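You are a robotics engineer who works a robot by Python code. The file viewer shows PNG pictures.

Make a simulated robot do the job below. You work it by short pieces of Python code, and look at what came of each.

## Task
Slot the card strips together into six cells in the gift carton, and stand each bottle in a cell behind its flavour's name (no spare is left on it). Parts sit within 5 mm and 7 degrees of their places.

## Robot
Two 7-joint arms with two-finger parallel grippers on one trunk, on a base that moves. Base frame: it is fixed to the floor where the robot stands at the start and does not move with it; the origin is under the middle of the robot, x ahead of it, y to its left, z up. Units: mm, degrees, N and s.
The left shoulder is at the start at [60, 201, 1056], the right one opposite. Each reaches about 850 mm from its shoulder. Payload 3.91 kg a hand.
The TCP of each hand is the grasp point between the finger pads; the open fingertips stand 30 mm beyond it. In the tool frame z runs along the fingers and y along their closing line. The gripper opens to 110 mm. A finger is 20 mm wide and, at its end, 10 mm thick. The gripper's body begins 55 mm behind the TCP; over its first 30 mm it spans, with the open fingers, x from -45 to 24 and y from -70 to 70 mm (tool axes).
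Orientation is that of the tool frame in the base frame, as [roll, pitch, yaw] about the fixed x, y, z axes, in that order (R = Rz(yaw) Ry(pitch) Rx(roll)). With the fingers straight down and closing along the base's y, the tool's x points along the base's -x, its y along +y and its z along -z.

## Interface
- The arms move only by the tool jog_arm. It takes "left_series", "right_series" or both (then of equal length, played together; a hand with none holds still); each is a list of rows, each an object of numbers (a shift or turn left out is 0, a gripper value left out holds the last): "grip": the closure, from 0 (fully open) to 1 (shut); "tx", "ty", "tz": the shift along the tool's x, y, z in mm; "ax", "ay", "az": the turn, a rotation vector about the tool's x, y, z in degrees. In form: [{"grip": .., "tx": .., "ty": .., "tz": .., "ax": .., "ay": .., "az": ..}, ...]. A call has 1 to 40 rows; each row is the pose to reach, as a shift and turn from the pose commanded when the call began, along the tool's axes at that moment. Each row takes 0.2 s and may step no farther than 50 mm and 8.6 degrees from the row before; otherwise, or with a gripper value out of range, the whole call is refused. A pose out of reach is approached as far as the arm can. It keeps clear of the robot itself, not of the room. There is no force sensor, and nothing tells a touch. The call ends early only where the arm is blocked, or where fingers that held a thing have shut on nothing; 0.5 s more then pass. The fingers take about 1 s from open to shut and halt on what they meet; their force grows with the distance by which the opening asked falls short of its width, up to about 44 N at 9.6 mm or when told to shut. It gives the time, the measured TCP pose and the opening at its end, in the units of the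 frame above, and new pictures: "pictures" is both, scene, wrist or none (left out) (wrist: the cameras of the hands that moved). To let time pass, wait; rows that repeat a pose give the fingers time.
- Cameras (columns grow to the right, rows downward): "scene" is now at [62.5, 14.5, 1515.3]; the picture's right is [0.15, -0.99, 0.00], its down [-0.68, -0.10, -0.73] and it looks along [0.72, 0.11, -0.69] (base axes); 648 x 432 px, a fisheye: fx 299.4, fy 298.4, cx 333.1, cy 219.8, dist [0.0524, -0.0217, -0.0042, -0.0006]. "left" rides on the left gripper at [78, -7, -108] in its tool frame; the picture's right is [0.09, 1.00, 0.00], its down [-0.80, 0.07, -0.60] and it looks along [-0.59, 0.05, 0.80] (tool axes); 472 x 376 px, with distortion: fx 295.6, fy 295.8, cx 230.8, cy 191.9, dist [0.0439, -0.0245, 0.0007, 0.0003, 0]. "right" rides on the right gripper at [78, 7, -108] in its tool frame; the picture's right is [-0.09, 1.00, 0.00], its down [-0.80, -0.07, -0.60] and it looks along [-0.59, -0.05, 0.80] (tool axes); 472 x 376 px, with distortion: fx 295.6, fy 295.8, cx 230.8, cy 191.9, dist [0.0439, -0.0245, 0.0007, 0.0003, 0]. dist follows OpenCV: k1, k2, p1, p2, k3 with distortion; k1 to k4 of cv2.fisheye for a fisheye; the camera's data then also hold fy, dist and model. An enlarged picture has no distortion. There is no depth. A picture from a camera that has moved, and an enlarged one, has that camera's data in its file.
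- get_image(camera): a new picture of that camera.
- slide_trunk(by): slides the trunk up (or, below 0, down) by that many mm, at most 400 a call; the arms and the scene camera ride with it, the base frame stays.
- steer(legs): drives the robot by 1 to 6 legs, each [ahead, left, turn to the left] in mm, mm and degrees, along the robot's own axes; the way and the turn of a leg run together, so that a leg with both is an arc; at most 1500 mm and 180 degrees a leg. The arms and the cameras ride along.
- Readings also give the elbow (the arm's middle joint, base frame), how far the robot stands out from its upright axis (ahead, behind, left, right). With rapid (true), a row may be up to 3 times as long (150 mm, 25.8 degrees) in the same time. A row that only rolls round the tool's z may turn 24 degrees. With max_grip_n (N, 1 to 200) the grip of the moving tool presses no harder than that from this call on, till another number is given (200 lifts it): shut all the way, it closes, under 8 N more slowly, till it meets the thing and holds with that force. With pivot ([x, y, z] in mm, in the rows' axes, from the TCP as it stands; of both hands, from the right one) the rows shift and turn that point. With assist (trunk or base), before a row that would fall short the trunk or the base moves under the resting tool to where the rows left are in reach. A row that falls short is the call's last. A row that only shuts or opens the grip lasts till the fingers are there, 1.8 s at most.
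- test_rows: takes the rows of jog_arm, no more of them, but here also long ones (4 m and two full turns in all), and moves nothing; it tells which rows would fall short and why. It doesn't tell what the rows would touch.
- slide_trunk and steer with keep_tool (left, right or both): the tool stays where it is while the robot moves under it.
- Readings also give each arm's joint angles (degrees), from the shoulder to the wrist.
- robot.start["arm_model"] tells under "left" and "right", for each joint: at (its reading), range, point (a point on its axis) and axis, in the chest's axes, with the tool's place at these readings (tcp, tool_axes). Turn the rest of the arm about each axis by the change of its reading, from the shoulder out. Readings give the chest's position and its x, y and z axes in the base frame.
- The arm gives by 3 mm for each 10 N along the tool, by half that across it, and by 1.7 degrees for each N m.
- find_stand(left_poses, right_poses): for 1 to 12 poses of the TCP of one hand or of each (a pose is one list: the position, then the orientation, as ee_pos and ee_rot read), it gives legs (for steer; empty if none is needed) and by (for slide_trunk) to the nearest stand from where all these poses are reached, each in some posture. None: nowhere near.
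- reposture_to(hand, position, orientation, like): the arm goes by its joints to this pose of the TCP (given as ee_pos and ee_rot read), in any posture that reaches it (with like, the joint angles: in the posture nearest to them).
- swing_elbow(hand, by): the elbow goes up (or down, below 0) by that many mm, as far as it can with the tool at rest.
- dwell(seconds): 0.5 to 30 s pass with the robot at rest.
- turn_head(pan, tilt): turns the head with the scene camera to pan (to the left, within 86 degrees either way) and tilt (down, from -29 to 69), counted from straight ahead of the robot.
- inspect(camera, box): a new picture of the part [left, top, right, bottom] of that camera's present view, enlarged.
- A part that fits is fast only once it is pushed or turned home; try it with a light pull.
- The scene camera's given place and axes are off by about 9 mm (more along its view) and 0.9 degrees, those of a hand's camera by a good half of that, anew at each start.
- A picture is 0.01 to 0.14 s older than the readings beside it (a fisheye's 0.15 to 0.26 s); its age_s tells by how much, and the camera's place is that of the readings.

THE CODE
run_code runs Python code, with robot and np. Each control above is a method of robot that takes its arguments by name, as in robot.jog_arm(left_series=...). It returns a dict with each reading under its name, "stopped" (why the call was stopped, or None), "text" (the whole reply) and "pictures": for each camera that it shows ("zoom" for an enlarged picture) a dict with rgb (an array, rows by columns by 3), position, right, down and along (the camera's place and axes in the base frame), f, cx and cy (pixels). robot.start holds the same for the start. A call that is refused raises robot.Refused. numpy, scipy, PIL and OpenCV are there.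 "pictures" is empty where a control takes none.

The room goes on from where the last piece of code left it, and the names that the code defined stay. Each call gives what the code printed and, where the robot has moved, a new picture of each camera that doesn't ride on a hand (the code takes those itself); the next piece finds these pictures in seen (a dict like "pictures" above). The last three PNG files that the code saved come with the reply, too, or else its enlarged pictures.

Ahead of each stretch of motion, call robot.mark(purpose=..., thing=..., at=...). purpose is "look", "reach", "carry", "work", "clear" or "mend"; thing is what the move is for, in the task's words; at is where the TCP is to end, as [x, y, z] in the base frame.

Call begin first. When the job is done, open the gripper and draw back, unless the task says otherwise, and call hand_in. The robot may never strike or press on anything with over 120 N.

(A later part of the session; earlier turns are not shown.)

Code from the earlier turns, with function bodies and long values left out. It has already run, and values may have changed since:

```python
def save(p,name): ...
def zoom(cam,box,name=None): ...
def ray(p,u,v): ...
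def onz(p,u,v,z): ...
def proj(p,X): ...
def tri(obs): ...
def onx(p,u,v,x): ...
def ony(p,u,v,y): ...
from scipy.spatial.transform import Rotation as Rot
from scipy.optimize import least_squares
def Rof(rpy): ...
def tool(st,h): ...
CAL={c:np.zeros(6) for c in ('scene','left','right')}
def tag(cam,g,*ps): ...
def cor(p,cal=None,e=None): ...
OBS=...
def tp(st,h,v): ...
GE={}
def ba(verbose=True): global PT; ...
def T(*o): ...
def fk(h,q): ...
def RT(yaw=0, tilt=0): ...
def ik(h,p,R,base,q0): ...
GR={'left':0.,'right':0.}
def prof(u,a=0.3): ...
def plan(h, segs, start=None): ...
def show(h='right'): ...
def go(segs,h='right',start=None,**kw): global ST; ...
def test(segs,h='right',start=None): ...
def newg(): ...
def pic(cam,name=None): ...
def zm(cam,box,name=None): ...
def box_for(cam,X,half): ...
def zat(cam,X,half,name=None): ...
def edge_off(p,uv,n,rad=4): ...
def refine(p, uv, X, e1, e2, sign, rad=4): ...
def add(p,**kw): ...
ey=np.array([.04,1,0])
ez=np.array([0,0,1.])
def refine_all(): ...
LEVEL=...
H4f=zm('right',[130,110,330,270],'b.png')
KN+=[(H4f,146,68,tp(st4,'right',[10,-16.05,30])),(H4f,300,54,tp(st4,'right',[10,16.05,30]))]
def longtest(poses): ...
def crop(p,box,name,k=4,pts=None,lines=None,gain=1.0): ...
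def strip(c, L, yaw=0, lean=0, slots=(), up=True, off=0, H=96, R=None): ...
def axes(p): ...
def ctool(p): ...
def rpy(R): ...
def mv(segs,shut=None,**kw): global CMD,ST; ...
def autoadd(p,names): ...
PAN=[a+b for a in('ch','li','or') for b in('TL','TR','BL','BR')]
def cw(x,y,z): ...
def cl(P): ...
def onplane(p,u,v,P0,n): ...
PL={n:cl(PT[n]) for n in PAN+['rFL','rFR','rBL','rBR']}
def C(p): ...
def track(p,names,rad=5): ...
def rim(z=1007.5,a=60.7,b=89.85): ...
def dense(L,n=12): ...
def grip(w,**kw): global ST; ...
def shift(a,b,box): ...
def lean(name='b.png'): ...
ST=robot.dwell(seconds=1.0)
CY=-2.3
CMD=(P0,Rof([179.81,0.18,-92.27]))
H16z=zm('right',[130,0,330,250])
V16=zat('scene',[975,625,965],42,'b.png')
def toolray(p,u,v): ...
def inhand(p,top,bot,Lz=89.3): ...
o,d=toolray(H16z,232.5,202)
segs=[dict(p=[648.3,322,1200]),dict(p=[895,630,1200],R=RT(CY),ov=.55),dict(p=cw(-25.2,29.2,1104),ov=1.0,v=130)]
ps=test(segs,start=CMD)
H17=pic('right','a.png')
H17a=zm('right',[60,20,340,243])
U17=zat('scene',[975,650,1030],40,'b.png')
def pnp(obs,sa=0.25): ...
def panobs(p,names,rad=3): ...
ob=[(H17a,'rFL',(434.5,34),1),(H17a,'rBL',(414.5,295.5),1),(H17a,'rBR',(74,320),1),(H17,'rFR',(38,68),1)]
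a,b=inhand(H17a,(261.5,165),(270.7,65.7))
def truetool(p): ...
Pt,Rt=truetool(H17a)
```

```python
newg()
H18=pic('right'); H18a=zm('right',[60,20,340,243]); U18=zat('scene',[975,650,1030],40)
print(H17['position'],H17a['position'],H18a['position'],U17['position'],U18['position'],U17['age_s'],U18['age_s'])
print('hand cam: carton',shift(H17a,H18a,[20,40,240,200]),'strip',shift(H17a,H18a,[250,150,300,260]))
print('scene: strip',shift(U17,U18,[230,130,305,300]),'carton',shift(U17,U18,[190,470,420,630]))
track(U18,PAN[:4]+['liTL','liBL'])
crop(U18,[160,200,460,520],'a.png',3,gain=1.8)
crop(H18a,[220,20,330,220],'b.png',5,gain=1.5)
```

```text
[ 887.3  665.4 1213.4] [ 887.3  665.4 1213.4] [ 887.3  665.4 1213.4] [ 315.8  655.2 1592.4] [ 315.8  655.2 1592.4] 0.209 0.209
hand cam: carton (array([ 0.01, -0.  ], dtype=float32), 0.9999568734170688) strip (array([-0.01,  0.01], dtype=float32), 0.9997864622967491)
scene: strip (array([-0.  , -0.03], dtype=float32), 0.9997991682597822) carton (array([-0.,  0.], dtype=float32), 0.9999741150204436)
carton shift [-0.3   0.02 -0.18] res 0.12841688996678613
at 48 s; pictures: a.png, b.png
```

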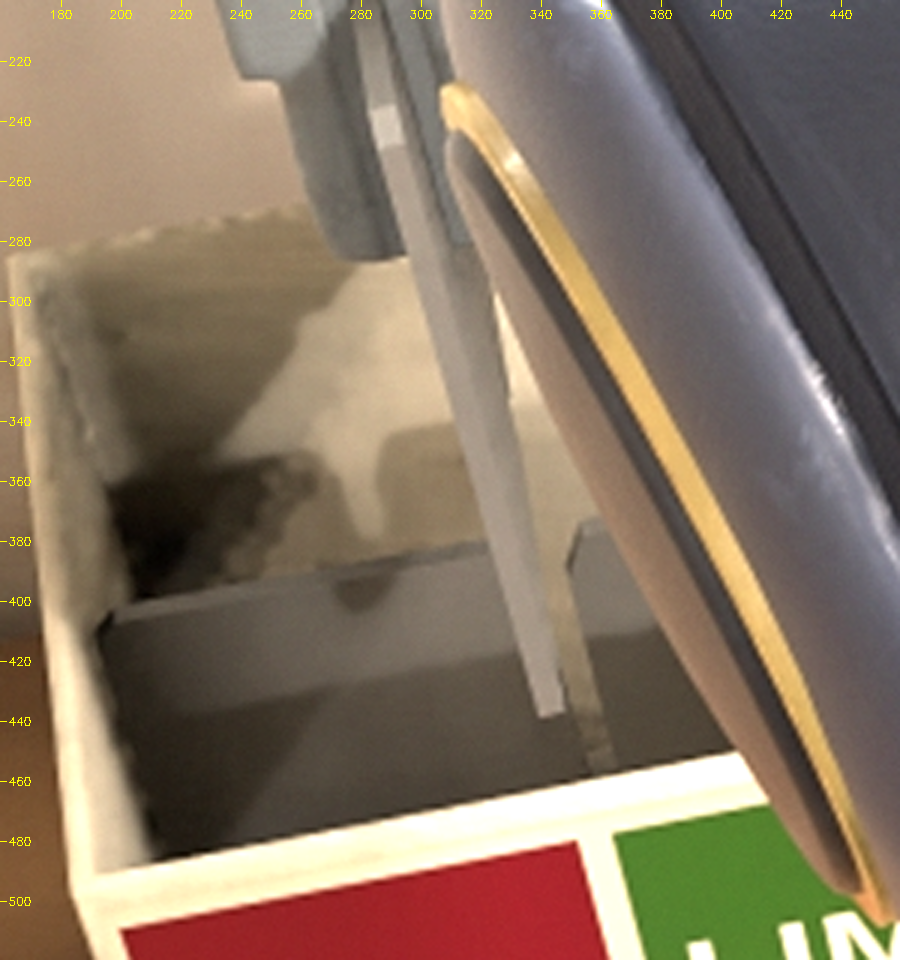

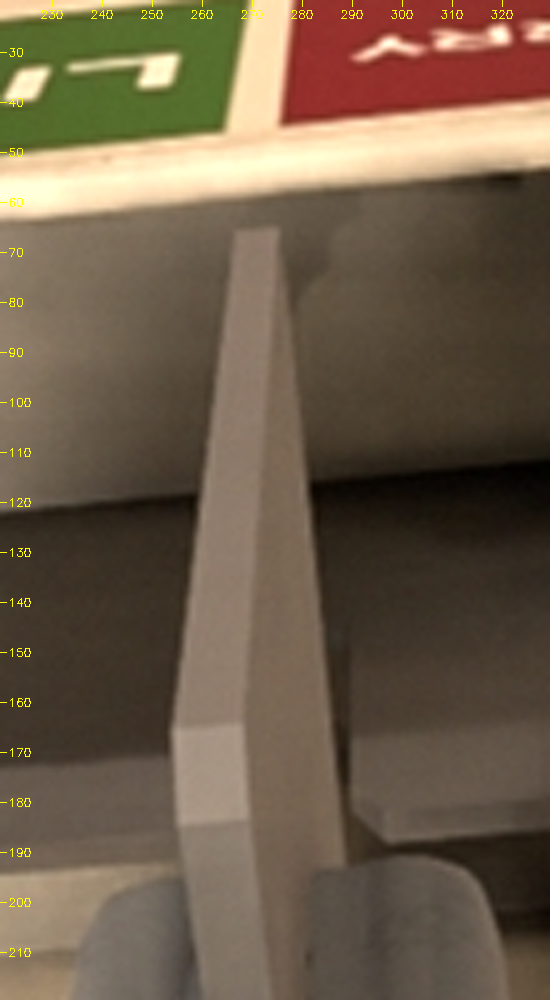

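```python
ST=robot.dwell(seconds=0.5); newg(); show(); st19=ST
H19=pic('right'); H19a=zm('right',[60,20,340,243]); U19=zat('scene',[975,650,1030],40)
print(H19a['position'],U19['position'],U19['cx'],U18['cx'],U19['cy'],U18['cy'])
print('hand cam: carton',shift(H17a,H19a,[20,40,240,200]),'strip',shift(H17a,H19a,[250,150,300,260]))
print('scene: strip',shift(U17,U19,[230,130,305,300]),'carton',shift(U17,U19,[190,470,420,630]))
crop(U19,[160,200,460,520],'a.png',3,gain=1.8)
```

```text
t 49.0 stopped None pos [964.3, 656.4, 1104.0] rot [-179.5, 0.2, 177.7] w 1.9 q [-11.1, 62.6, -32.1, 29.1, 7.7, 90.4, 13.6] elbow [656.6, 596.0, 1307.7] chest [261.7, 692.8, 1140.9]
[ 886.7  666.5 1212.6] [ 315.8  655.2 1592.3] 972.9 972.9 582.2 582.2
hand cam: carton (array([-0.49,  0.48], dtype=float32), 0.9853708586953882) strip (array([0.02, 0.22], dtype=float32), 0.9936098235868512)
scene: strip (array([2.27, 1.66], dtype=float32), 0.9790028297243641) carton (array([-0.01, -0.13], dtype=float32), 0.9995085407427758)
at 49 s; pictures: scene, a.png
```

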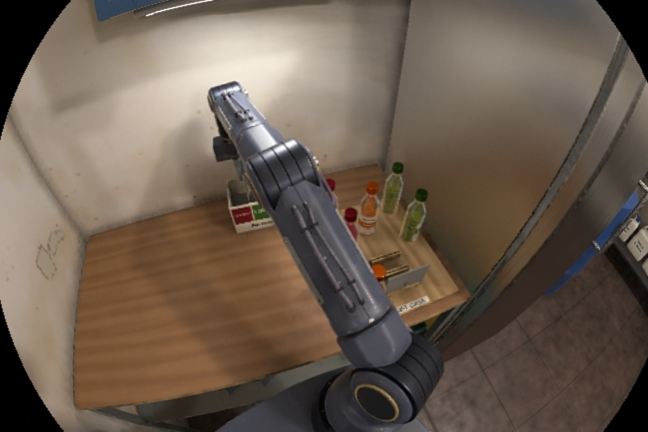

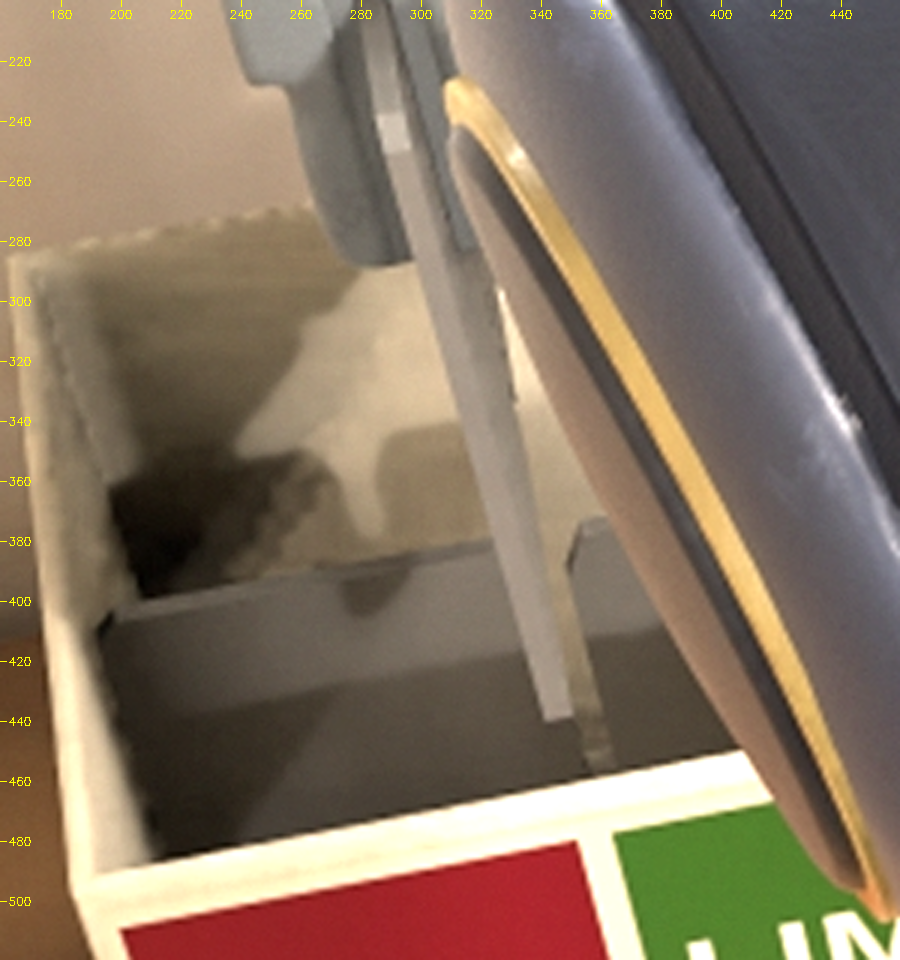

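```python
def ba(verbose=False):
    global PT
    names=list(OBS); gs=sorted({o[0]['g'] for n in names for o in OBS[n]}|{k[0]['g'] for k in KN})
    pics={}
    for i,n in enumerate(names):
        for p,u,v in OBS[n]: pics.setdefault(id(p),[p,[],[],[]]); e=pics[id(p)]; e[1].append(i); e[2].append((u,v)); e[3].append(.4 if (n in PAN or n in('lBL','lBR','lFL','lFR')) else 1.2)
    X0=np.concatenate([CAL[c] for c in CAL]+[np.zeros(6*len(gs))]+[PT[n] if n in PT else tri([(C(p),u,v) for p,u,v in OBS[n]])[0] for n in names])
    def un(x):
        k=18+6*len(gs); return {c:x[6*i:6*i+6] for i,c in enumerate(CAL)},{g:x[18+6*i:24+6*i] for i,g in enumerate(gs)},x[k:].reshape(-1,3)
    def f(x):
        cal,ge,P=un(x); res=[]
        for p,ii,uv,s in pics.values(): res.append(((proj(cor(p,cal,ge[p['g']]),P[ii])-uv)/np.array(s)[:,None]).ravel())
        for p,u,v,X in KN: res.append((proj(cor(p,cal,ge[p['g']]),X)[0]-[u,v])/4)
        for p,u,v,X,s in KT: res.append((proj(cor(p,cal),X)[0]-[u,v])/s)
        for L in LEVEL:
            zs=P[[names.index(n) for n in L],2]; res.append((zs-zs.mean())/0.15)
        for a,b in VERT: res.append((P[names.index(a),:2]-P[names.index(b),:2])/0.1)
        for c in cal: res.append(cal[c]/(np.array([5,5,8,.55,.55,.55])*(1 if c=='scene' else .6)))
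        for g in ge: res.append(ge[g]/(np.array([.7,.7,.7,.08,.08,.08]) if g[0]!='s' else np.array([.5,.5,.5,.06,.06,.06])))
        return np.concatenate(res)
    s=least_squares(f,X0,loss='soft_l1',f_scale=2,x_scale='jac',max_nfev=25)
    cal,ge,P=un(s.x); PT=dict(zip(names,P)); CAL.update(cal); GE.update(ge); print(cal,'rms',np.sqrt(np.mean(s.fun**2)))
def ct(p,v): P,R=ctool(p); return P+R@np.array(v,float)
KN=KN[:4]
KT=[(H4f,146,68,ct(H4f,[10,-16.5,30]),np.array([1.5,4])),(H4f,300,54,ct(H4f,[10,16.5,30]),np.array([1.5,4])),(H17a,261.3,164.6,ct(H17a,[33.5,0,-1.5]),np.array([.5,30])),(H17a,270.9,65.5,ct(H17a,[33.5,0,88]),np.array([.7,30]))]
VERT=[(a+'T'+b,a+'B'+b) for a in('ch','li','or') for b in 'LR']
ob=[(H19a,'rFL',(434.,34.5),1),(H19a,'rBL',(414.,296),1),(H19a,'rBR',(73.5,320.5),1),(H19,'rFR',(37.7,68.3),1)]
pnp(ob); po=panobs(H19a,[n for n in PAN if n!='orTR'])+panobs(U19,PAN[:4]+['liTL','liBL'])
# the carton has slid since the early views: separate point names
for p,n,uv,s in ob+po+panobs(V16,PAN): add(p,**{n+'2':tuple(map(float,uv))})
add(V16,rFL2=(88.,386.),rBL2=(68.5,178.),rBR2=(508.,101.),rFR2=(570.,292.5))
add(H19a,nT=(261.3,164.8),nB=(270.9,65.7)); add(U19,nT=(292.3,250.3),nB=(345.3,439.7))
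LEVEL+=[[n+'2' for n in L] for L in LEVEL[1:4]]; VERT+=[(a+'2',b+'2') for a,b in VERT]
for n in PAN+['rFL','rFR','rBL','rBR']: PT[n+'2']=cw(*PL[n])
PAN0=PAN; PAN=PAN0+[n+'2' for n in PAN0]; ba(); PAN=PAN0
for n in ['chTL2','chTR2','liTL2','orTR2','chBL2','rFL2','rFR2','rBL2','rBR2','nT','nB']: print(n,cl(PT[n]),[np.round(proj(C(p),PT[n])[0]-[u,v],1).tolist() for p,u,v in OBS[n]])
print({g:GE[g] for g in (H19a['g'],U19['g'],V16['g'],'r4','r7')},PT['lBL'])
for uv in [(150,200.5),(170.5,199),(296.5,188),(49,210),(403,179)]: print('long top back edge',cl(onz(C(H19a),*uv,997)))
for uv in [(228.5,272.5),(256.5,268),(378,245),(405.5,240.5)]: print('long top front edge',cl(onz(C(V16),*uv,997)))
Pt,Rt=truetool(H19a); print(cl(Pt),rpy(Rt),cl(ST['right_ee_pos'])); inhand(H19a,(261.3,164.8),(270.9,65.7))
```

```text
pnp [ 2.74  0.5   0.47  0.04 -0.    0.07] res [-0.   0.4  0.6 -0.3 -0.4 -0.4 -0.1  0.2]
{'scene': array([ 6.75, -3.02, 13.05, -0.26,  0.44, -1.3 ]), 'left': array([-0.68, -2.93, -3.79,  0.45, -0.11, -0.66]), 'right': array([ 2.63,  0.54,  2.49, -0.21, -0.08,  0.45])} rms 0.5121968257432492
chTL2 [ -60.71   85.22 1000.87] [[-0.1, -0.1], [0.1, 0.0], [-0.1, -0.0]]
chTR2 [ -60.78   30.55 1000.85] [[-0.4, 0.0], [-0.1, 0.1], [-0.1, 0.0]]
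liTL2 [ -60.78   26.4  1000.84] [[-0.2, -0.0], [0.0, -0.0], [-0.0, -0.0]]
orTR2 [ -60.94  -86.84 1000.85] [[-0.0, 0.0]]
chBL2 [-60.72  85.2  938.2 ] [[0.0, 0.1], [-0.1, 0.0], [-0.0, 0.0]]
rFL2 [ -60.04   89.27 1007.18] [[0.4, 0.3], [0.4, 0.3]]
rFR2 [ -60.23  -91.2  1007.17] [[-0.6, 0.4], [-0.3, 0.2]]
rBL2 [  61.36   88.66 1007.18] [[0.2, -0.0], [0.2, -0.1]]
rBR2 [  61.36  -90.84 1007.17] [[-0.2, 0.2], [-0.2, 0.1]]
nT [ -57.94   29.7  1107.25] [[0.4, -0.1], [0.6, -0.3]]
nB [ -57.62   29.17 1018.12] [[0.4, -0.1], [0.4, -0.1]]
{'r19': array([ 0.22, -0.15,  0.02, -0.02,  0.06,  0.05]), 's19': array([ 0.06, -0.07,  0.04,  0.01,  0.  ,  0.01]), 's16': array([ 0.04, -0.03, -0.02,  0.01,  0.01, -0.  ]), 'r4': array([-0.51,  0.27,  0.11,  0.02, -0.09, -0.02]), 'r7': array([-0.2 , -0.06,  0.02,  0.  , -0.01,  0.  ])} [557.56 397.7  909.34]
long top back edge [  0.81 -35.48 997.  ]
long top back edge [  0.94 -25.7  997.  ]
long top back edge [  0.89  33.56 997.  ]
long top back edge [  1.2  -84.67 997.  ]
long top back edge [  0.99  82.27 997.  ]
long top front edge [ -1.04  33.98 997.  ]
long top front edge [ -1.47  23.13 997.  ]
long top front edge [ -1.3  -24.91 997.  ]
long top front edge [ -1.68 -35.87 997.  ]
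[ -25.18   29.71 1104.86] [-179.58    0.23  177.7 ] [ -25.28   30.11 1104.  ]
near end [32.74 -0.12 -2.59] [32.74 -0.04 86.71]
at 49 s; pictures: none, as the robot has not moved
```

```python
CC=cw(0.45,-0.85,0); CY=-2.35
for n in PAN+['rFL','rFR','rBL','rBR']: PL[n]=cl(PT[n+'2'])
GE['s']=(GE['s16']+GE['s19'])/2
def rim(z=1007.2,a=60.9,b=90): return np.array([cw(a,b,z),cw(a,-b,z),cw(-a,-b,z),cw(-a,b,z),cw(a,b,z)])
def LS(off=-1.5): return strip(cw(-.8,-.1,996.7),173,CY,0,(-29.55,29.55),off=off,H=95)
CMD=(Pt-[0,0,.3],Rof([-179.55,0.22,177.7]))
mv([dict(p=cw(-25.2,29.45,1091),R=RT(CY),T=1.2)])
H20=pic('right','a.png'); H20a=zm('right',[60,10,340,233]); U20=zat('scene',[975,650,1030],40,'b.png')
names=['chTL','chTR','liTL','liTR','orTL','chBR','liBL','liBR','orBL']
pnp(panobs(H20a,names,5),.08); pnp(panobs(H20a,names,2),.08)
Pt,Rt=truetool(H20a); print(cl(Pt),rpy(Rt),cl(ST['right_ee_pos']),'mouth',cl(Pt+Rt@[-24.6,0,89.7]))
crop(H20a,[0,0,472,376],'c.png',3,lines=[dense(rim()),LS()],gain=1.3)
```

```text
t 50.6 stopped None pos [965.2, 655.6, 1088.6] rot [179.8, -0.2, 177.7] w 1.9 q [-10.8, 62.6, -31.7, 31.5, 8.0, 88.2, 13.3] elbow [655.4, 592.5, 1303.6] chest [261.7, 692.8, 1140.9]
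meas-cmd [ 0.4   0.71 -2.4 ] [0.21 0.19 0.05]
pnp [ 0.13  0.55  1.81 -0.02 -0.    0.04] res [-8.1 -5.3  0.8  0.9  1.   0.7 -1.4 -0.  -0.4 -0.8  0.4  1.3  0.7  0.9
 -0.1 -0.3  0.3 -0.8]
pnp [ 0.09  1.1   1.42  0.   -0.06  0.21] res [-0.1  0.5  0.2  0.6  0.7  0.1 -0.9 -0.2  0.2 -1.1 -0.4  0.7 -0.   0.2
 -0.2 -0.3  0.5 -0.8]
[ -24.64   29.46 1090.37] [179.77  -0.15 177.39] [ -24.83   30.17 1088.6 ] mouth [  -0.29   29.71 1000.6 ]
at 51 s; pictures: scene, a.png, b.png, c.png
```

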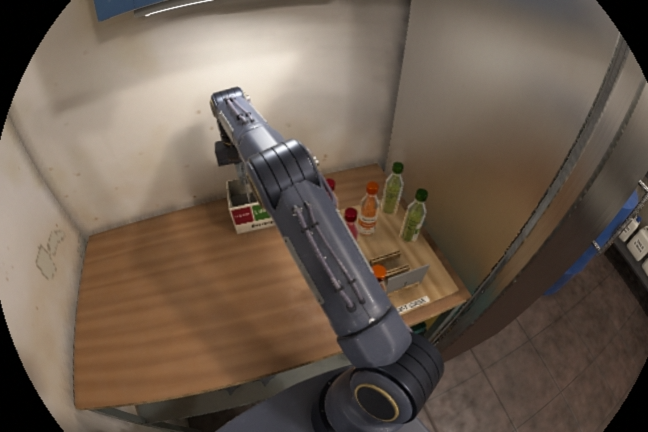

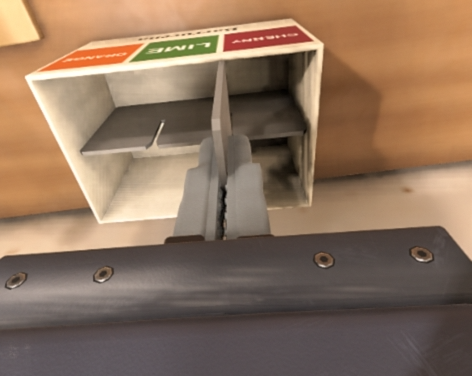

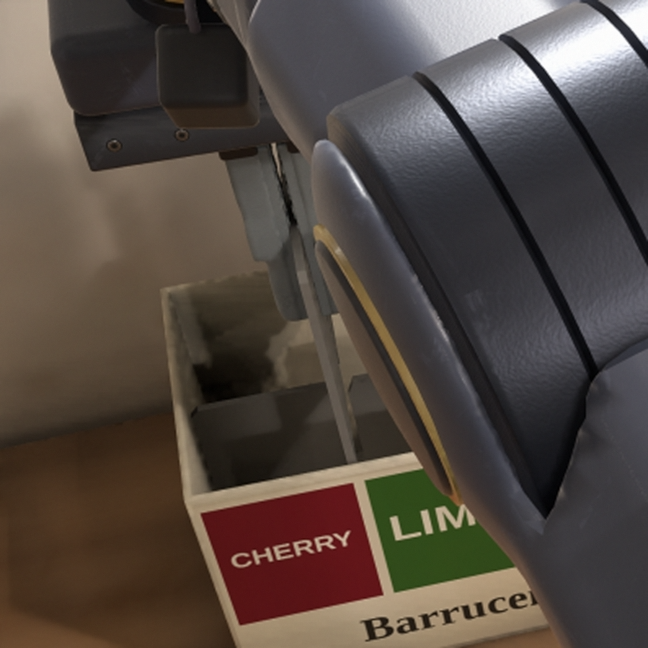

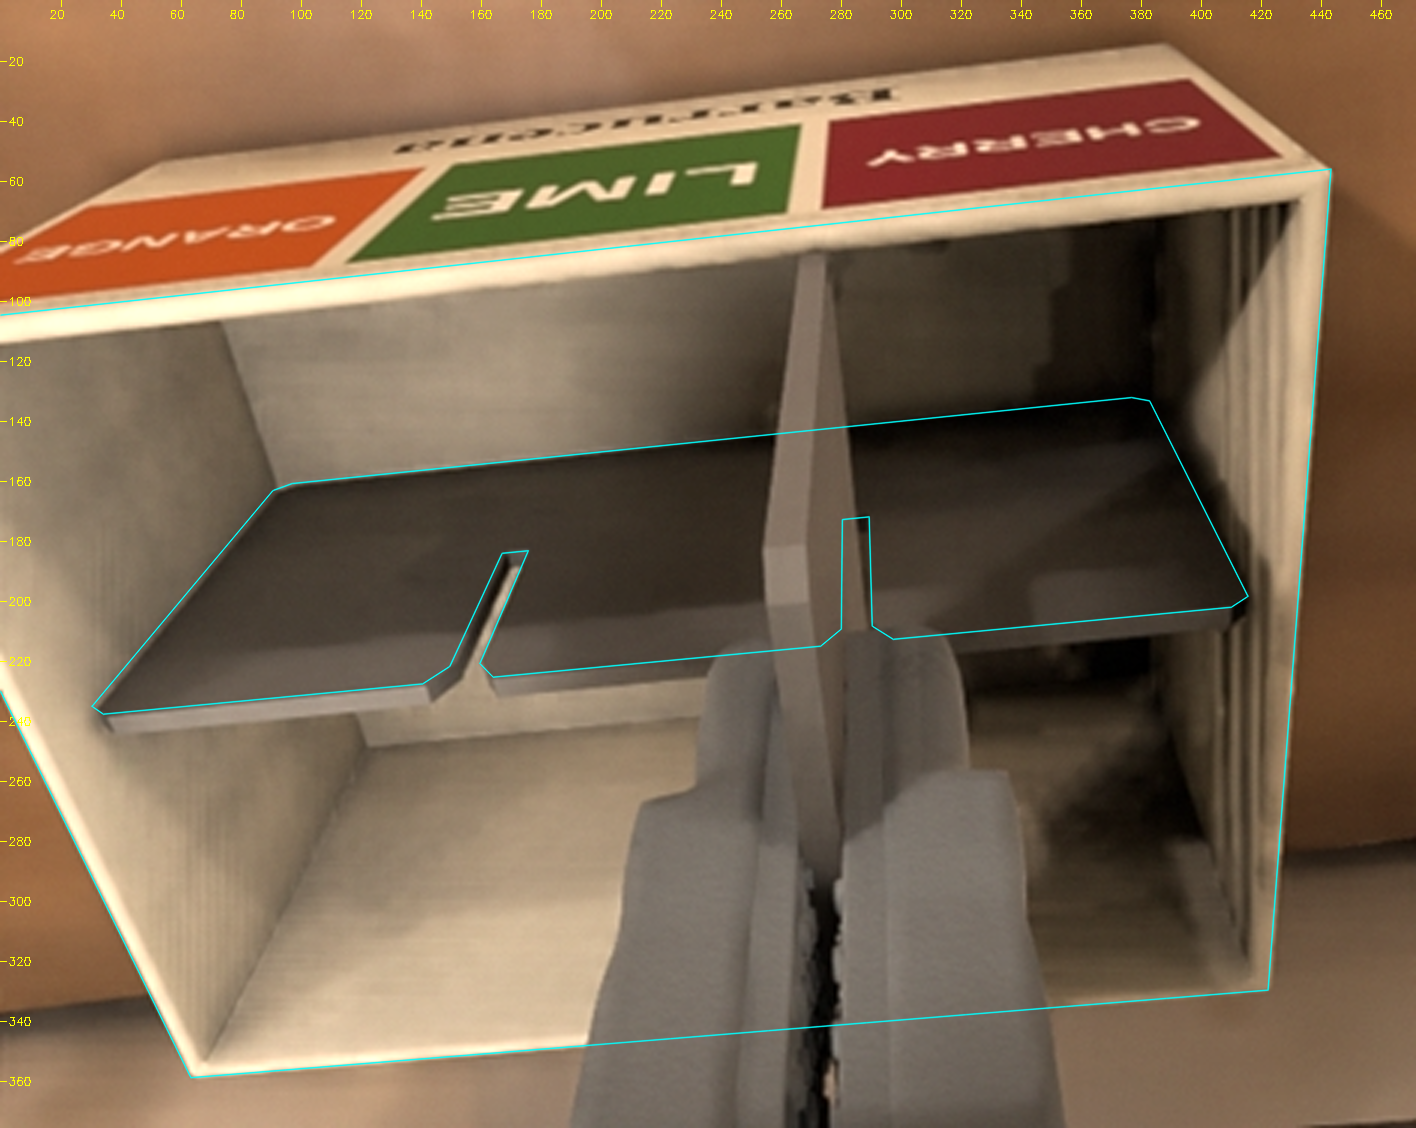

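```python
mv([dict(p=CMD[0]+[-.1,-.1,-56],v=35)])
H21=pic('right','a.png'); H21a=zm('right',[40,60,400,300]); U21=zat('scene',[975,650,1000],40,'b.png')
print(cl(ctool(H21)[0]),cl(ST['right_ee_pos'])); track(U21,PAN[:4]+['liTL','liBL'])
crop(H21a,[0,0,472,376],'c.png',2,lines=[dense(rim()),LS()],gain=1.3)
```

```text
t 53.4 stopped None pos [964.6, 656.0, 1033.7] rot [180.0, -0.1, 177.6] w 1.9 q [-10.2, 64.7, -31.0, 37.6, 8.0, 80.0, 12.9] elbow [661.4, 597.4, 1293.9] chest [261.8, 692.8, 1140.9]
meas-cmd [-0.1   1.21 -1.3 ] [ 0.    0.1  -0.05]
[ -24.36   30.06 1033.89] [ -25.44   30.55 1033.7 ]
carton shift [-1.46  0.48  0.53] res 0.1401995575821502
at 53 s; pictures: scene, a.png, b.png, c.png
```

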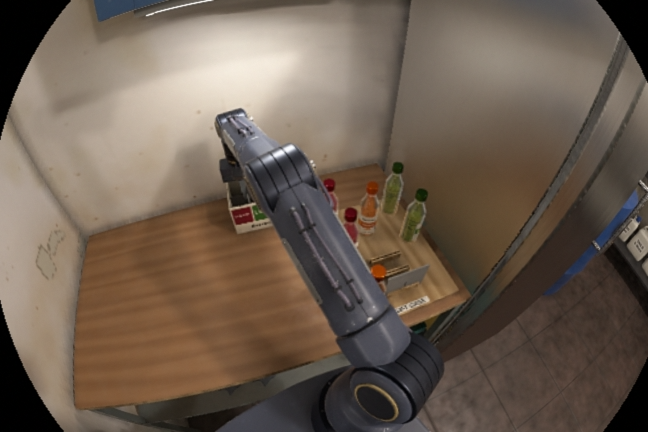

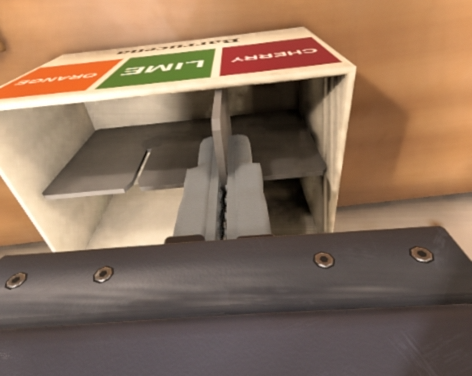

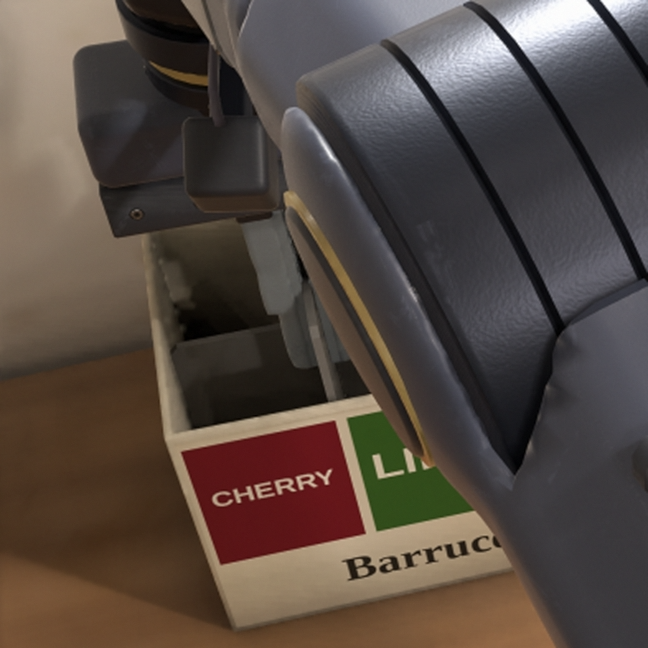

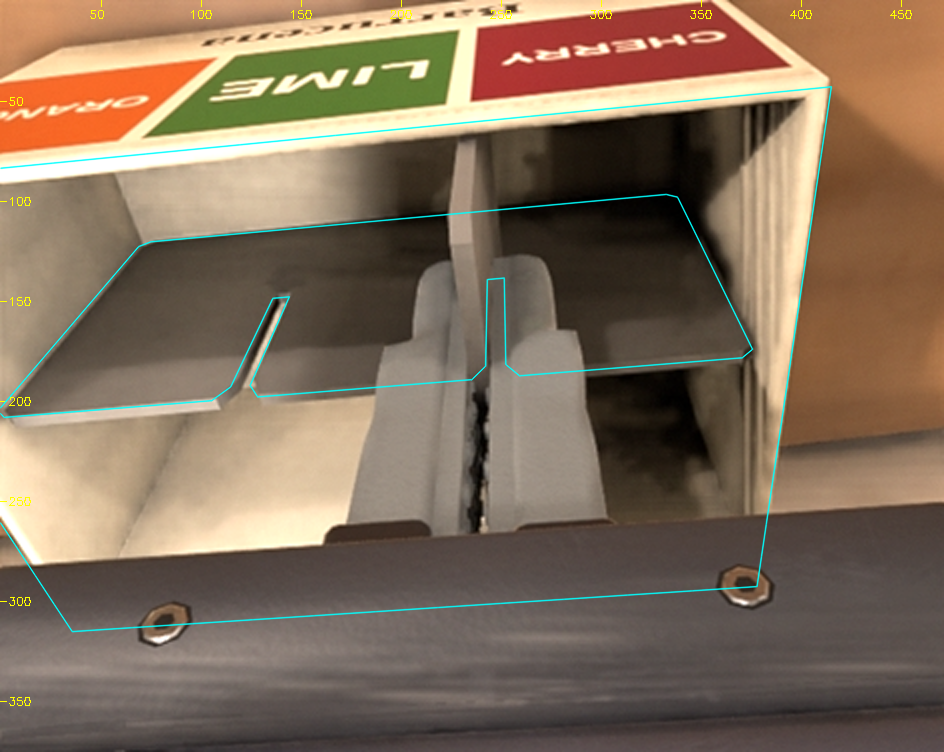

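```python
robot.mark(purpose='work',thing='first short card strip',at=[CMD[0][0],CMD[0][1],990.5])
mv([dict(p=[CMD[0][0]+.2,CMD[0][1]-.3,990.0],v=45)])
H22=pic('right','a.png'); H22a=zm('right',[90,80,330,260],'c.png'); U22=zat('scene',[975,650,1000],40,'b.png')
print(cl(ctool(H22)[0]),cl(ST['right_ee_pos']))
```

```text
t 55.3 stopped None pos [963.9, 654.1, 989.9] rot [-179.9, -0.3, 177.6] w 1.9 q [-9.2, 67.0, -30.4, 40.9, 8.1, 74.2, 12.6] elbow [669.6, 597.2, 1281.0] chest [261.6, 692.7, 1140.9]
meas-cmd [-1.   -0.39 -0.1 ] [-0.09  0.3  -0.05]
[-26.52  28.09 990.78] [-26.07  28.62 989.9 ]
at 55 s; pictures: scene, a.png, c.png, b.png
```

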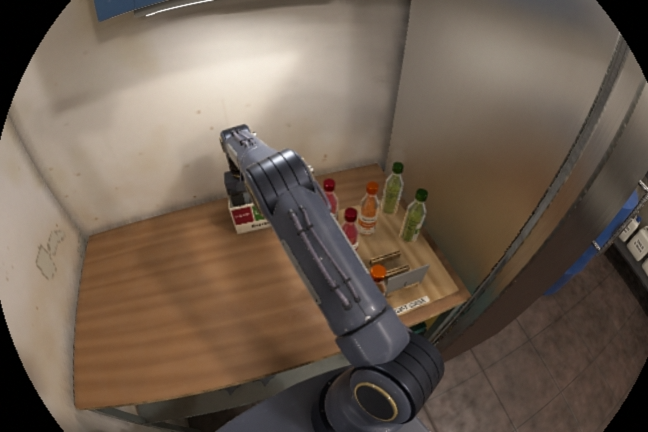

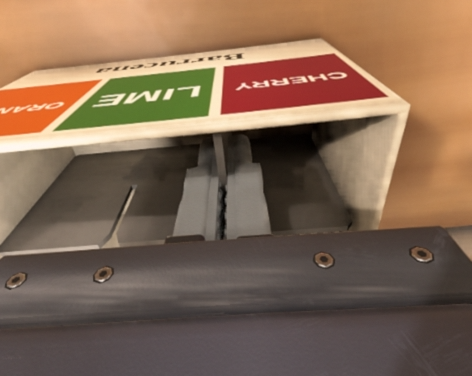

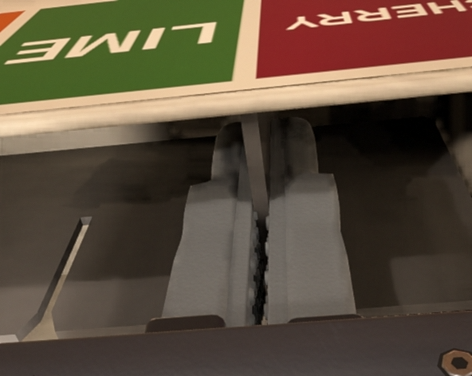

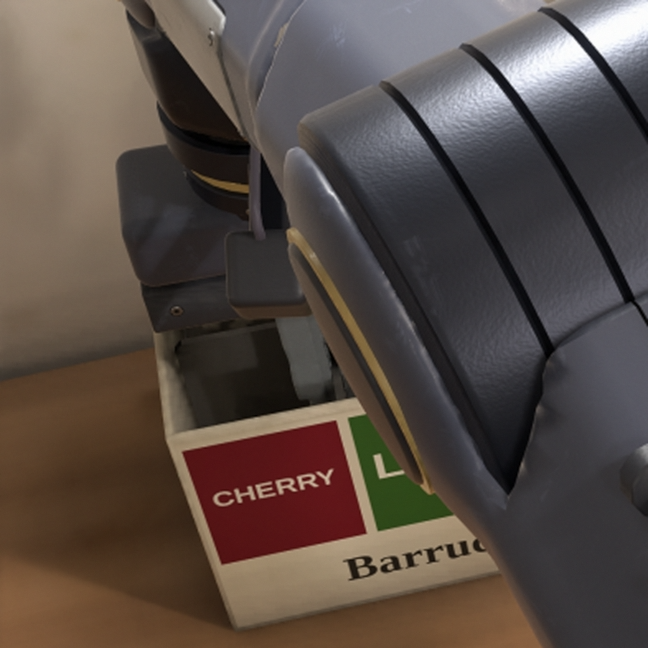

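```python
mv([dict(p=CMD[0]-[0,0,3],T=.6)])
H23=pic('right','a.png'); H23a=zm('right',[90,80,330,260],'c.png')
print(cl(ctool(H23)[0]),cl(ST['right_ee_pos']))
for p in (H22,H23):
    names=['chTL','chTR','liTL','liTR','orTL','chBR','chBL','liBL','liBR','orBL']
    pnp(panobs(p,names,4),.15); pnp(panobs(p,names,2),.15)
    Pt,Rt=truetool(p); print(cl(Pt),rpy(Rt))
```

```text
t 56.2 stopped None pos [964.2, 654.5, 989.8] rot [-179.9, -0.2, 177.6] w 1.9 q [-9.1, 67.2, -30.4, 40.7, 8.1, 74.2, 12.7] elbow [669.6, 597.4, 1282.5] chest [260.4, 692.9, 1140.2]
meas-cmd [-0.7   0.01  2.8 ] [-0.09  0.2  -0.05]
[-26.35  28.51 990.72] [-25.78  29.03 989.8 ]
pnp [ 0.85 -0.89  0.62 -0.53 -0.02 -0.23] res [ -2.9   0.3   2.3  -0.4   2.4  -0.6  -1.4  -7.6 -19.1   4.    2.8  -2.4
  -9.8  -1.6   3.3   2.9   0.1   1.9   0.6   1.8]
pnp [ 1.23 -1.34  1.23 -0.72  0.01 -0.31] res [-0.8 -0.  -0.  -0.7  0.4 -0.7  4.1 -4.1 -2.3  1.5  0.8  2.3  0.8 -2.6
  0.9  1.7 -1.4  0.9 -1.   0.4]
[-25.41  29.24 989.96] [-179.71    0.53  177.86]
pnp [ 1.1  -0.52 -0.12 -0.51  0.02 -0.62] res [ -2.3  -0.3   0.9  -2.4   1.9  -2.4 -14.7   2.  -17.    1.4   2.2   3.
 -11.6  -0.9   3.2   2.5   0.8  -0.    0.9  -0.6]
pnp [ 0.99 -0.36 -0.03 -0.42  0.23 -0.68] res [-0.4 -0.1 -0.3 -2.3  0.9 -2.5 -1.3  1.8 -0.4  0.6  0.3  3.6 -0.2 -1.2
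  0.6  3.   0.3  0.4  2.1 -0.8]
[-25.71  29.96 991.1 ] [-179.67    0.33  178.27]
at 56 s; pictures: scene, a.png, c.png
```

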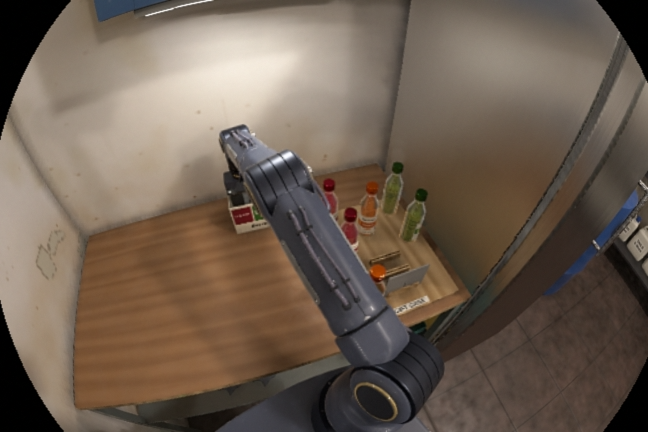

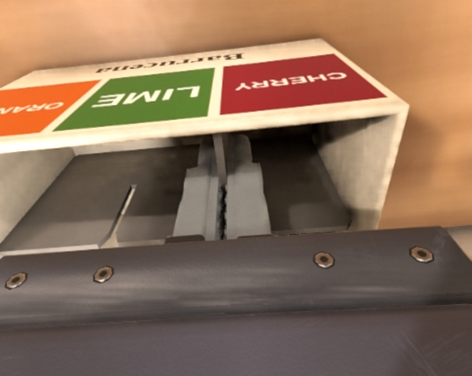

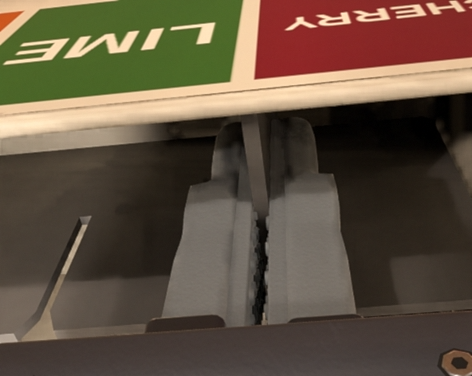

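```python
P0=CMD[0].copy()
robot.mark(purpose='clear',thing='first short card strip',at=list(P0+[0,0,60]))
ST=robot.jog_arm(right_series=[dict(tz=-2.5),dict(tz=-2.5,grip=1-24/110)]); GR['right']=1-24/110; CMD=(P0+[0,0,2.5],CMD[1]); show()
segs=[dict(p=P0+[0,0,70],v=150),dict(p=[900,610,1150],ov=.4),dict(p=[599.2,320,1150],R=RT(91.8),ov=.8),dict(p=[599.2,320,997.5],w=18,v=160,ov=.45)]
ps=test(segs,start=CMD)
for p,R in ps: print(p,round(rpy(R)[2]),end=' ')
H24=pic('right','a.png')
```

```text
t 57.0 stopped None pos [963.3, 654.4, 988.9] rot [-179.8, -0.3, 177.6] w 23.9 q [-9.2, 67.2, -30.4, 40.9, 8.1, 74.1, 12.7] elbow [669.6, 597.4, 1282.5] chest [261.5, 693.1, 1139.8]
25 every row is in reach
[964.9  654.49 993.59] 178 [ 964.9   654.49 1014.26] 178 [ 964.72  654.37 1042.18] 178 [ 958.92  650.4  1064.51] 178 [ 940.49  637.41 1090.15] 178 [ 908.18  612.44 1121.95] -179 [ 871.66  581.5  1143.95] -172 [ 842.65  554.69 1149.94] -164 [ 817.74  530.69 1150.  ] -157 [ 792.87  506.72 1150.  ] -149 [ 768.01  482.75 1150.  ] -141 [ 743.14  458.77 1150.  ] -133 [ 718.28  434.8  1150.  ] -125 [ 693.41  410.83 1150.  ] -118 [ 668.54  386.85 1150.  ] -110 [ 643.68  362.88 1150.  ] -102 [ 619.7   339.77 1150.  ] -95 [ 603.82  324.45 1147.57] -90 [ 599.28  320.07 1132.91] -88 [ 599.2   320.   1105.16] -88 [ 599.2   320.   1074.03] -88 [ 599.2  320.  1042.9] -88 [ 599.2   320.   1014.99] -88 [ 599.2   320.   1000.06] -88 [599.2 320.  997.5] -88
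at 57 s; pictures: scene, a.png
```

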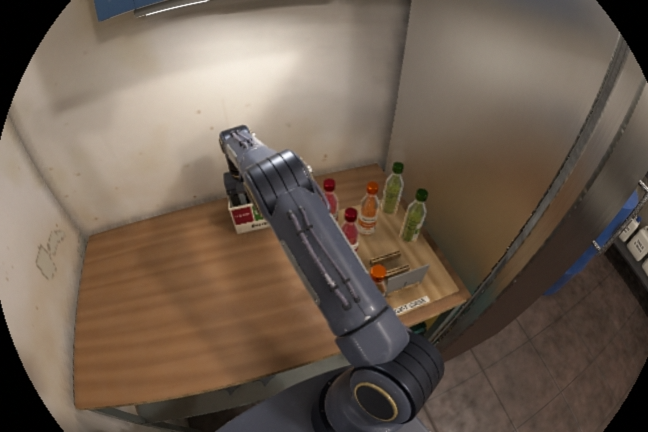

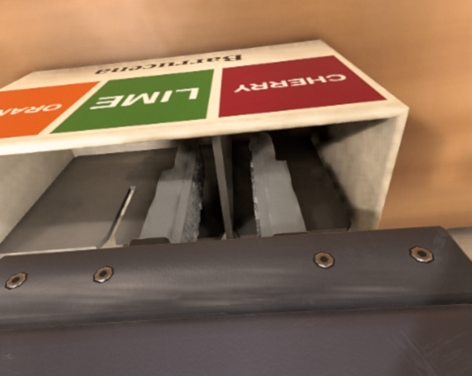

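```python
robot.mark(purpose='reach',thing='second short card strip',at=[599.2,320,997.5])
mv(segs,shut=1); st25=ST
H25=pic('right','a.png'); H25z=zm('right',[130,0,330,250])
V25=zat('scene',[975,625,965],42)
print(ctool(H25)[0]); d=track(V25,PAN)
CC=cw(d[0],d[1],0); CY+=d[2]; print(CC,CY)
crop(V25,[50,80,600,420],'b.png',2,lines=[rim(),LS(),strip(cw(-.5,29.45,996.7),114.7,CY+90,0,(0,),False,off=-1.5,H=95)],gain=1.4)
crop(H25z,[170,60,300,260],'c.png',5,gain=1.6)
```

```text
Traceback (most recent call last):
  File "code49", line 3, in <module>
    mv(segs,shut=1); st25=ST
    ~~^^^^^^^^^^^^^
  File "code22", line 8, in mv
    ST=robot.jog_arm(right_series=rows,**kw); GR['right']=rows[-1]['grip']; CMD=poses[-1]; show(); newg()
Refused: row 6 steps farther than a row can; nothing moved
at 57 s; pictures: scene
```

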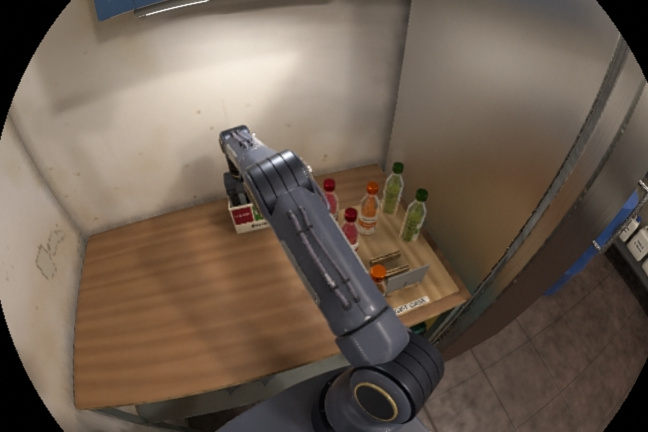

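```python
def plan(h,segs,start=None):
    p0,R0=start or tool(ST,h); p,R,g=p0,R0,GR[h]; t=0; S=[]
    for s in segs:
        p2=np.array(s.get('p',p),float); R2=s.get('R',R); g2=1-s['w']/110 if 'w' in s else g
        rv=Rot.from_matrix(R2@R.T).as_rotvec(); d=np.linalg.norm(p2-p); an=np.degrees(np.linalg.norm(rv))
        Tc=max(d/s.get('v',220),an/s.get('wv',40)); ta=min(0.6,max(Tc,0.2)); T=max(Tc+ta,s.get('T',0.4))
        t0=max(0,t-s.get('ov',0)); S.append((t0,T,min(.5,ta/T),p2-p,rv,g2-g)); t=max(t,t0+T); p,R,g=p2,R2,g2
    n=int(np.ceil(t/0.2-1e-6))
    while True:
        rows=[];poses=[]
        for k in range(1,n+1):
            tt=t*k/n; p=p0.copy();R=R0.copy();g=GR[h]
            for t0,T,a,dp,rv,dg in S:
                u=prof((tt-t0)/T,a); p=p+dp*u; R=Rot.from_rotvec(rv*u).as_matrix()@R; g+=dg*np.clip((tt-t0)/T/0.7,0,1)
            d=R0.T@(p-p0); a=np.degrees(Rot.from_matrix(R0.T@R).as_rotvec())
            rows.append(dict(grip=float(np.clip(g,0,1)),tx=float(d[0]),ty=float(d[1]),tz=float(d[2]),ax=float(a[0]),ay=float(a[1]),az=float(a[2]))); poses.append((p,R))
        Q=[(p0,R0)]+poses
        if all(np.linalg.norm(a[0]-b[0])<49 and np.degrees(Rot.from_matrix(a[1].T@b[1]).magnitude())<8.3 for a,b in zip(Q[:-1],Q[1:])): return rows,poses
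        n+=1
robot.mark(purpose='reach',thing='second short card strip',at=[599.2,320,997.5])
mv(segs,shut=1); st25=ST
H25=pic('right','a.png'); H25z=zm('right',[130,0,330,250])
V25=zat('scene',[975,625,965],42)
print(ctool(H25)[0]); d=track(V25,PAN)
CC=cw(d[0],d[1],0); CY+=d[2]; print(CC,CY)
crop(V25,[50,80,600,420],'b.png',2,lines=[rim(),LS(),strip(cw(-.5,29.45,996.7),114.7,CY+90,0,(0,),False,off=-1.5,H=95)],gain=1.4)
crop(H25z,[170,60,300,260],'c.png',5,gain=1.6)
```

```text
t 63.7 stopped None pos [599.1, 318.9, 995.4] rot [179.7, 0.1, -88.2] w 2.2 q [-10.0, 10.8, -68.1, 124.1, -1.8, 35.3, -130.9] elbow [458.6, 431.6, 1457.4] chest [260.8, 692.8, 1139.8]
meas-cmd [-0.1 -1.1 -2.1] [0.09 0.3  0.  ]
[598.84 319.41 995.86]
carton shift [-1.14  0.37  0.48] res 0.19423926493408317
[987.64 624.85   0.  ] -1.8651951295059364
at 64 s; pictures: scene, a.png, b.png, c.png
```

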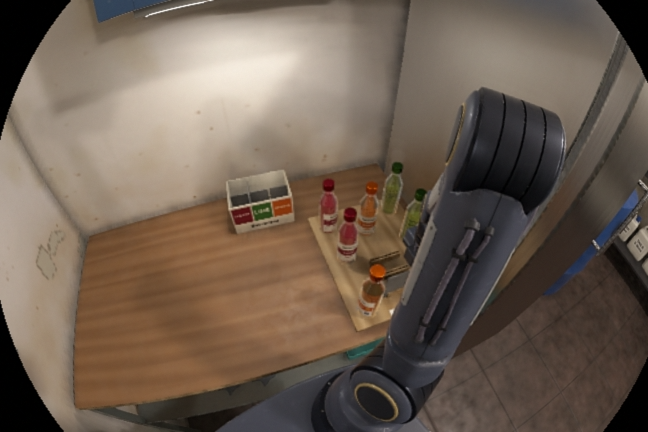

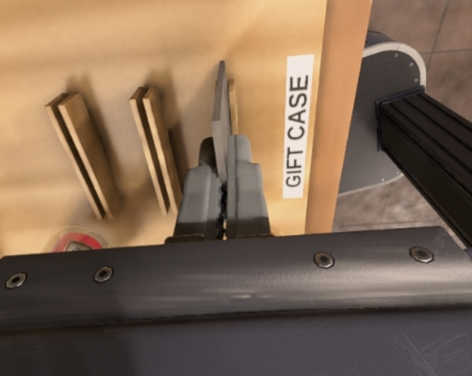

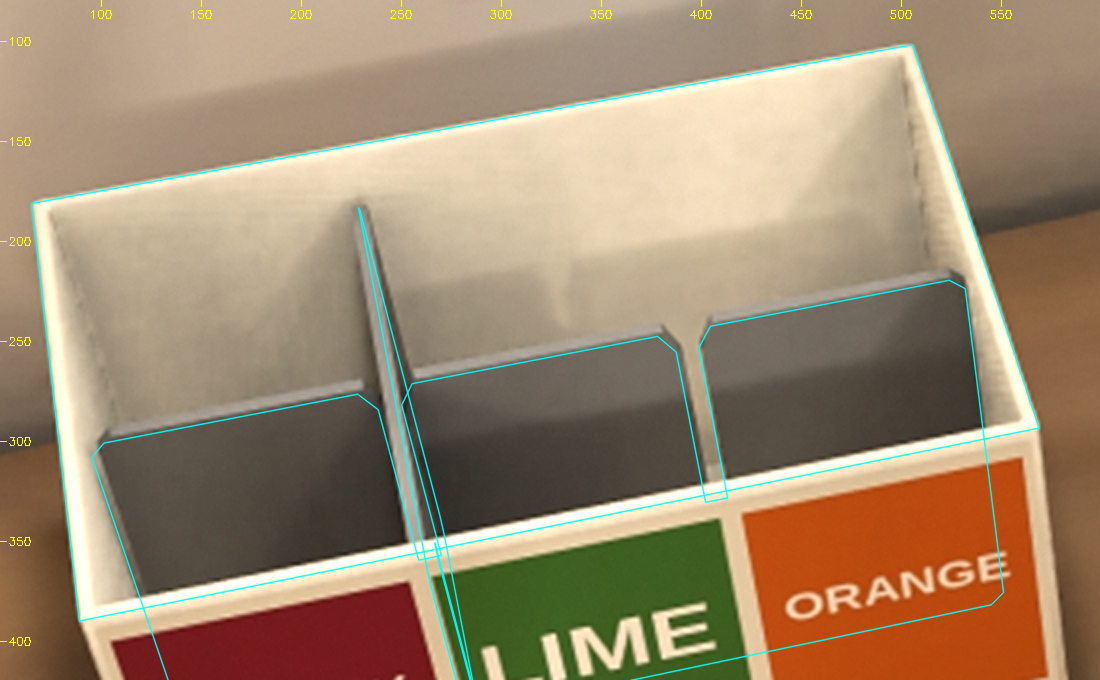

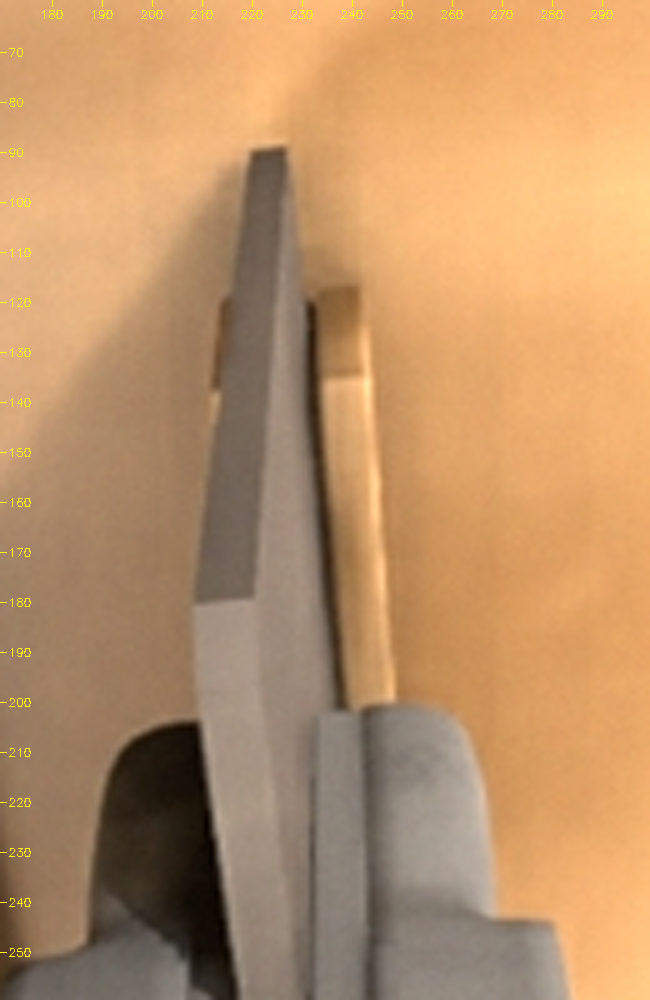

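```python
a,b=inhand(H25z,(214.5,180),(223.3,89.5)); inhand(H16z,(213.5,176.5),(222.5,88.3))
def LS(off=-1.5): return strip(cw(.4,-.5,996.7),173,CY,0,(-29.55,29.55),off=off,H=95)
segs=[dict(p=[599.2,320,1202]),dict(p=[905,590,1202],R=RT(CY),ov=.55),dict(p=cw(-25.0,-30.3,1103.5),ov=.8,v=110)]
ps=test(segs,start=CMD)
print([(p.round().tolist()) for p,R in ps[-9:]])
robot.mark(purpose='carry',thing='second short card strip',at=list(cw(-25,-30,990)))
mv(segs); st26=ST
def locate(box=[60,10,400,280],names=PAN):
    p=zm('right',box)
    Hh,Ww=p['rgb'].shape[:2]
    nn=[n for n in names if (lambda uv: 8<uv[0]<Ww-8 and 6<uv[1]<Hh-8)(proj(C(p),cw(*PL[n]))[0])]
    pnp(panobs(p,nn,5),.08); pnp(panobs(p,nn,2.5),.1)
    Pt,Rt=truetool(p); print('tcp',cl(Pt),rpy(Rt),'read',cl(ST['right_ee_pos']),cl(ctool(p)[0])); return p,Pt,Rt
H26=pic('right','a.png')
H26a,Pt,Rt=locate(); print('mouth',cl(Pt+Rt@[b[0]-57.35,0,b[2]+3]))
crop(H26a,[0,0,472,376],'c.png',3,lines=[dense(rim()),LS()],gain=1.3)
```

```text
near end [32.62  0.08 -4.25] [32.62  0.33 85.05]
near end [32.61 -0.25 -2.03] [32.61 -0.04 87.27]
24 every row is in reach
[[846.0, 538.0, 1202.0], [874.0, 561.0, 1199.0], [902.0, 581.0, 1187.0], [923.0, 591.0, 1169.0], [935.0, 593.0, 1150.0], [946.0, 594.0, 1132.0], [955.0, 595.0, 1114.0], [961.0, 595.0, 1105.0], [962.0, 595.0, 1103.0]]
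t 68.8 stopped None pos [960.9, 596.5, 1102.5] rot [179.9, -0.2, 178.3] w 2.2 q [-7.5, 56.6, -30.5, 37.7, 5.4, 86.2, 7.7] elbow [647.9, 563.5, 1328.6] chest [262.9, 693.1, 1141.3]
meas-cmd [-0.77  1.12 -1.  ] [0.11 0.2  0.17]
pnp [-0.55  1.46  0.07 -0.01 -0.07 -0.01] res [ 0.8  0.3 -0.9  0.1 -0.8  0.2  0.7 -0.2  0.1  0.2 -0.5 -0.1 -0.   0.2
  0.4 -0.5 -0.6  0.1  0.1 -0.3  0.1 -0. ]
pnp [-0.57  1.56 -0.09 -0.01 -0.07 -0.  ] res [ 0.4  0.4 -0.2 -0.  -1.1  0.4  0.5 -0.1  0.1  0.2 -0.5 -0.1  0.   0.2
  0.4 -0.6 -0.5  0.   0.1 -0.5  0.2  0. ]
tcp [ -25.46  -29.54 1102.4 ] [179.98  -0.07 178.24] read [ -25.8  -29.2 1102.5] [ -26.61  -28.71 1101.38]
mouth [  -0.84  -29.47 1014.32]
at 69 s; pictures: scene, a.png, c.png
```

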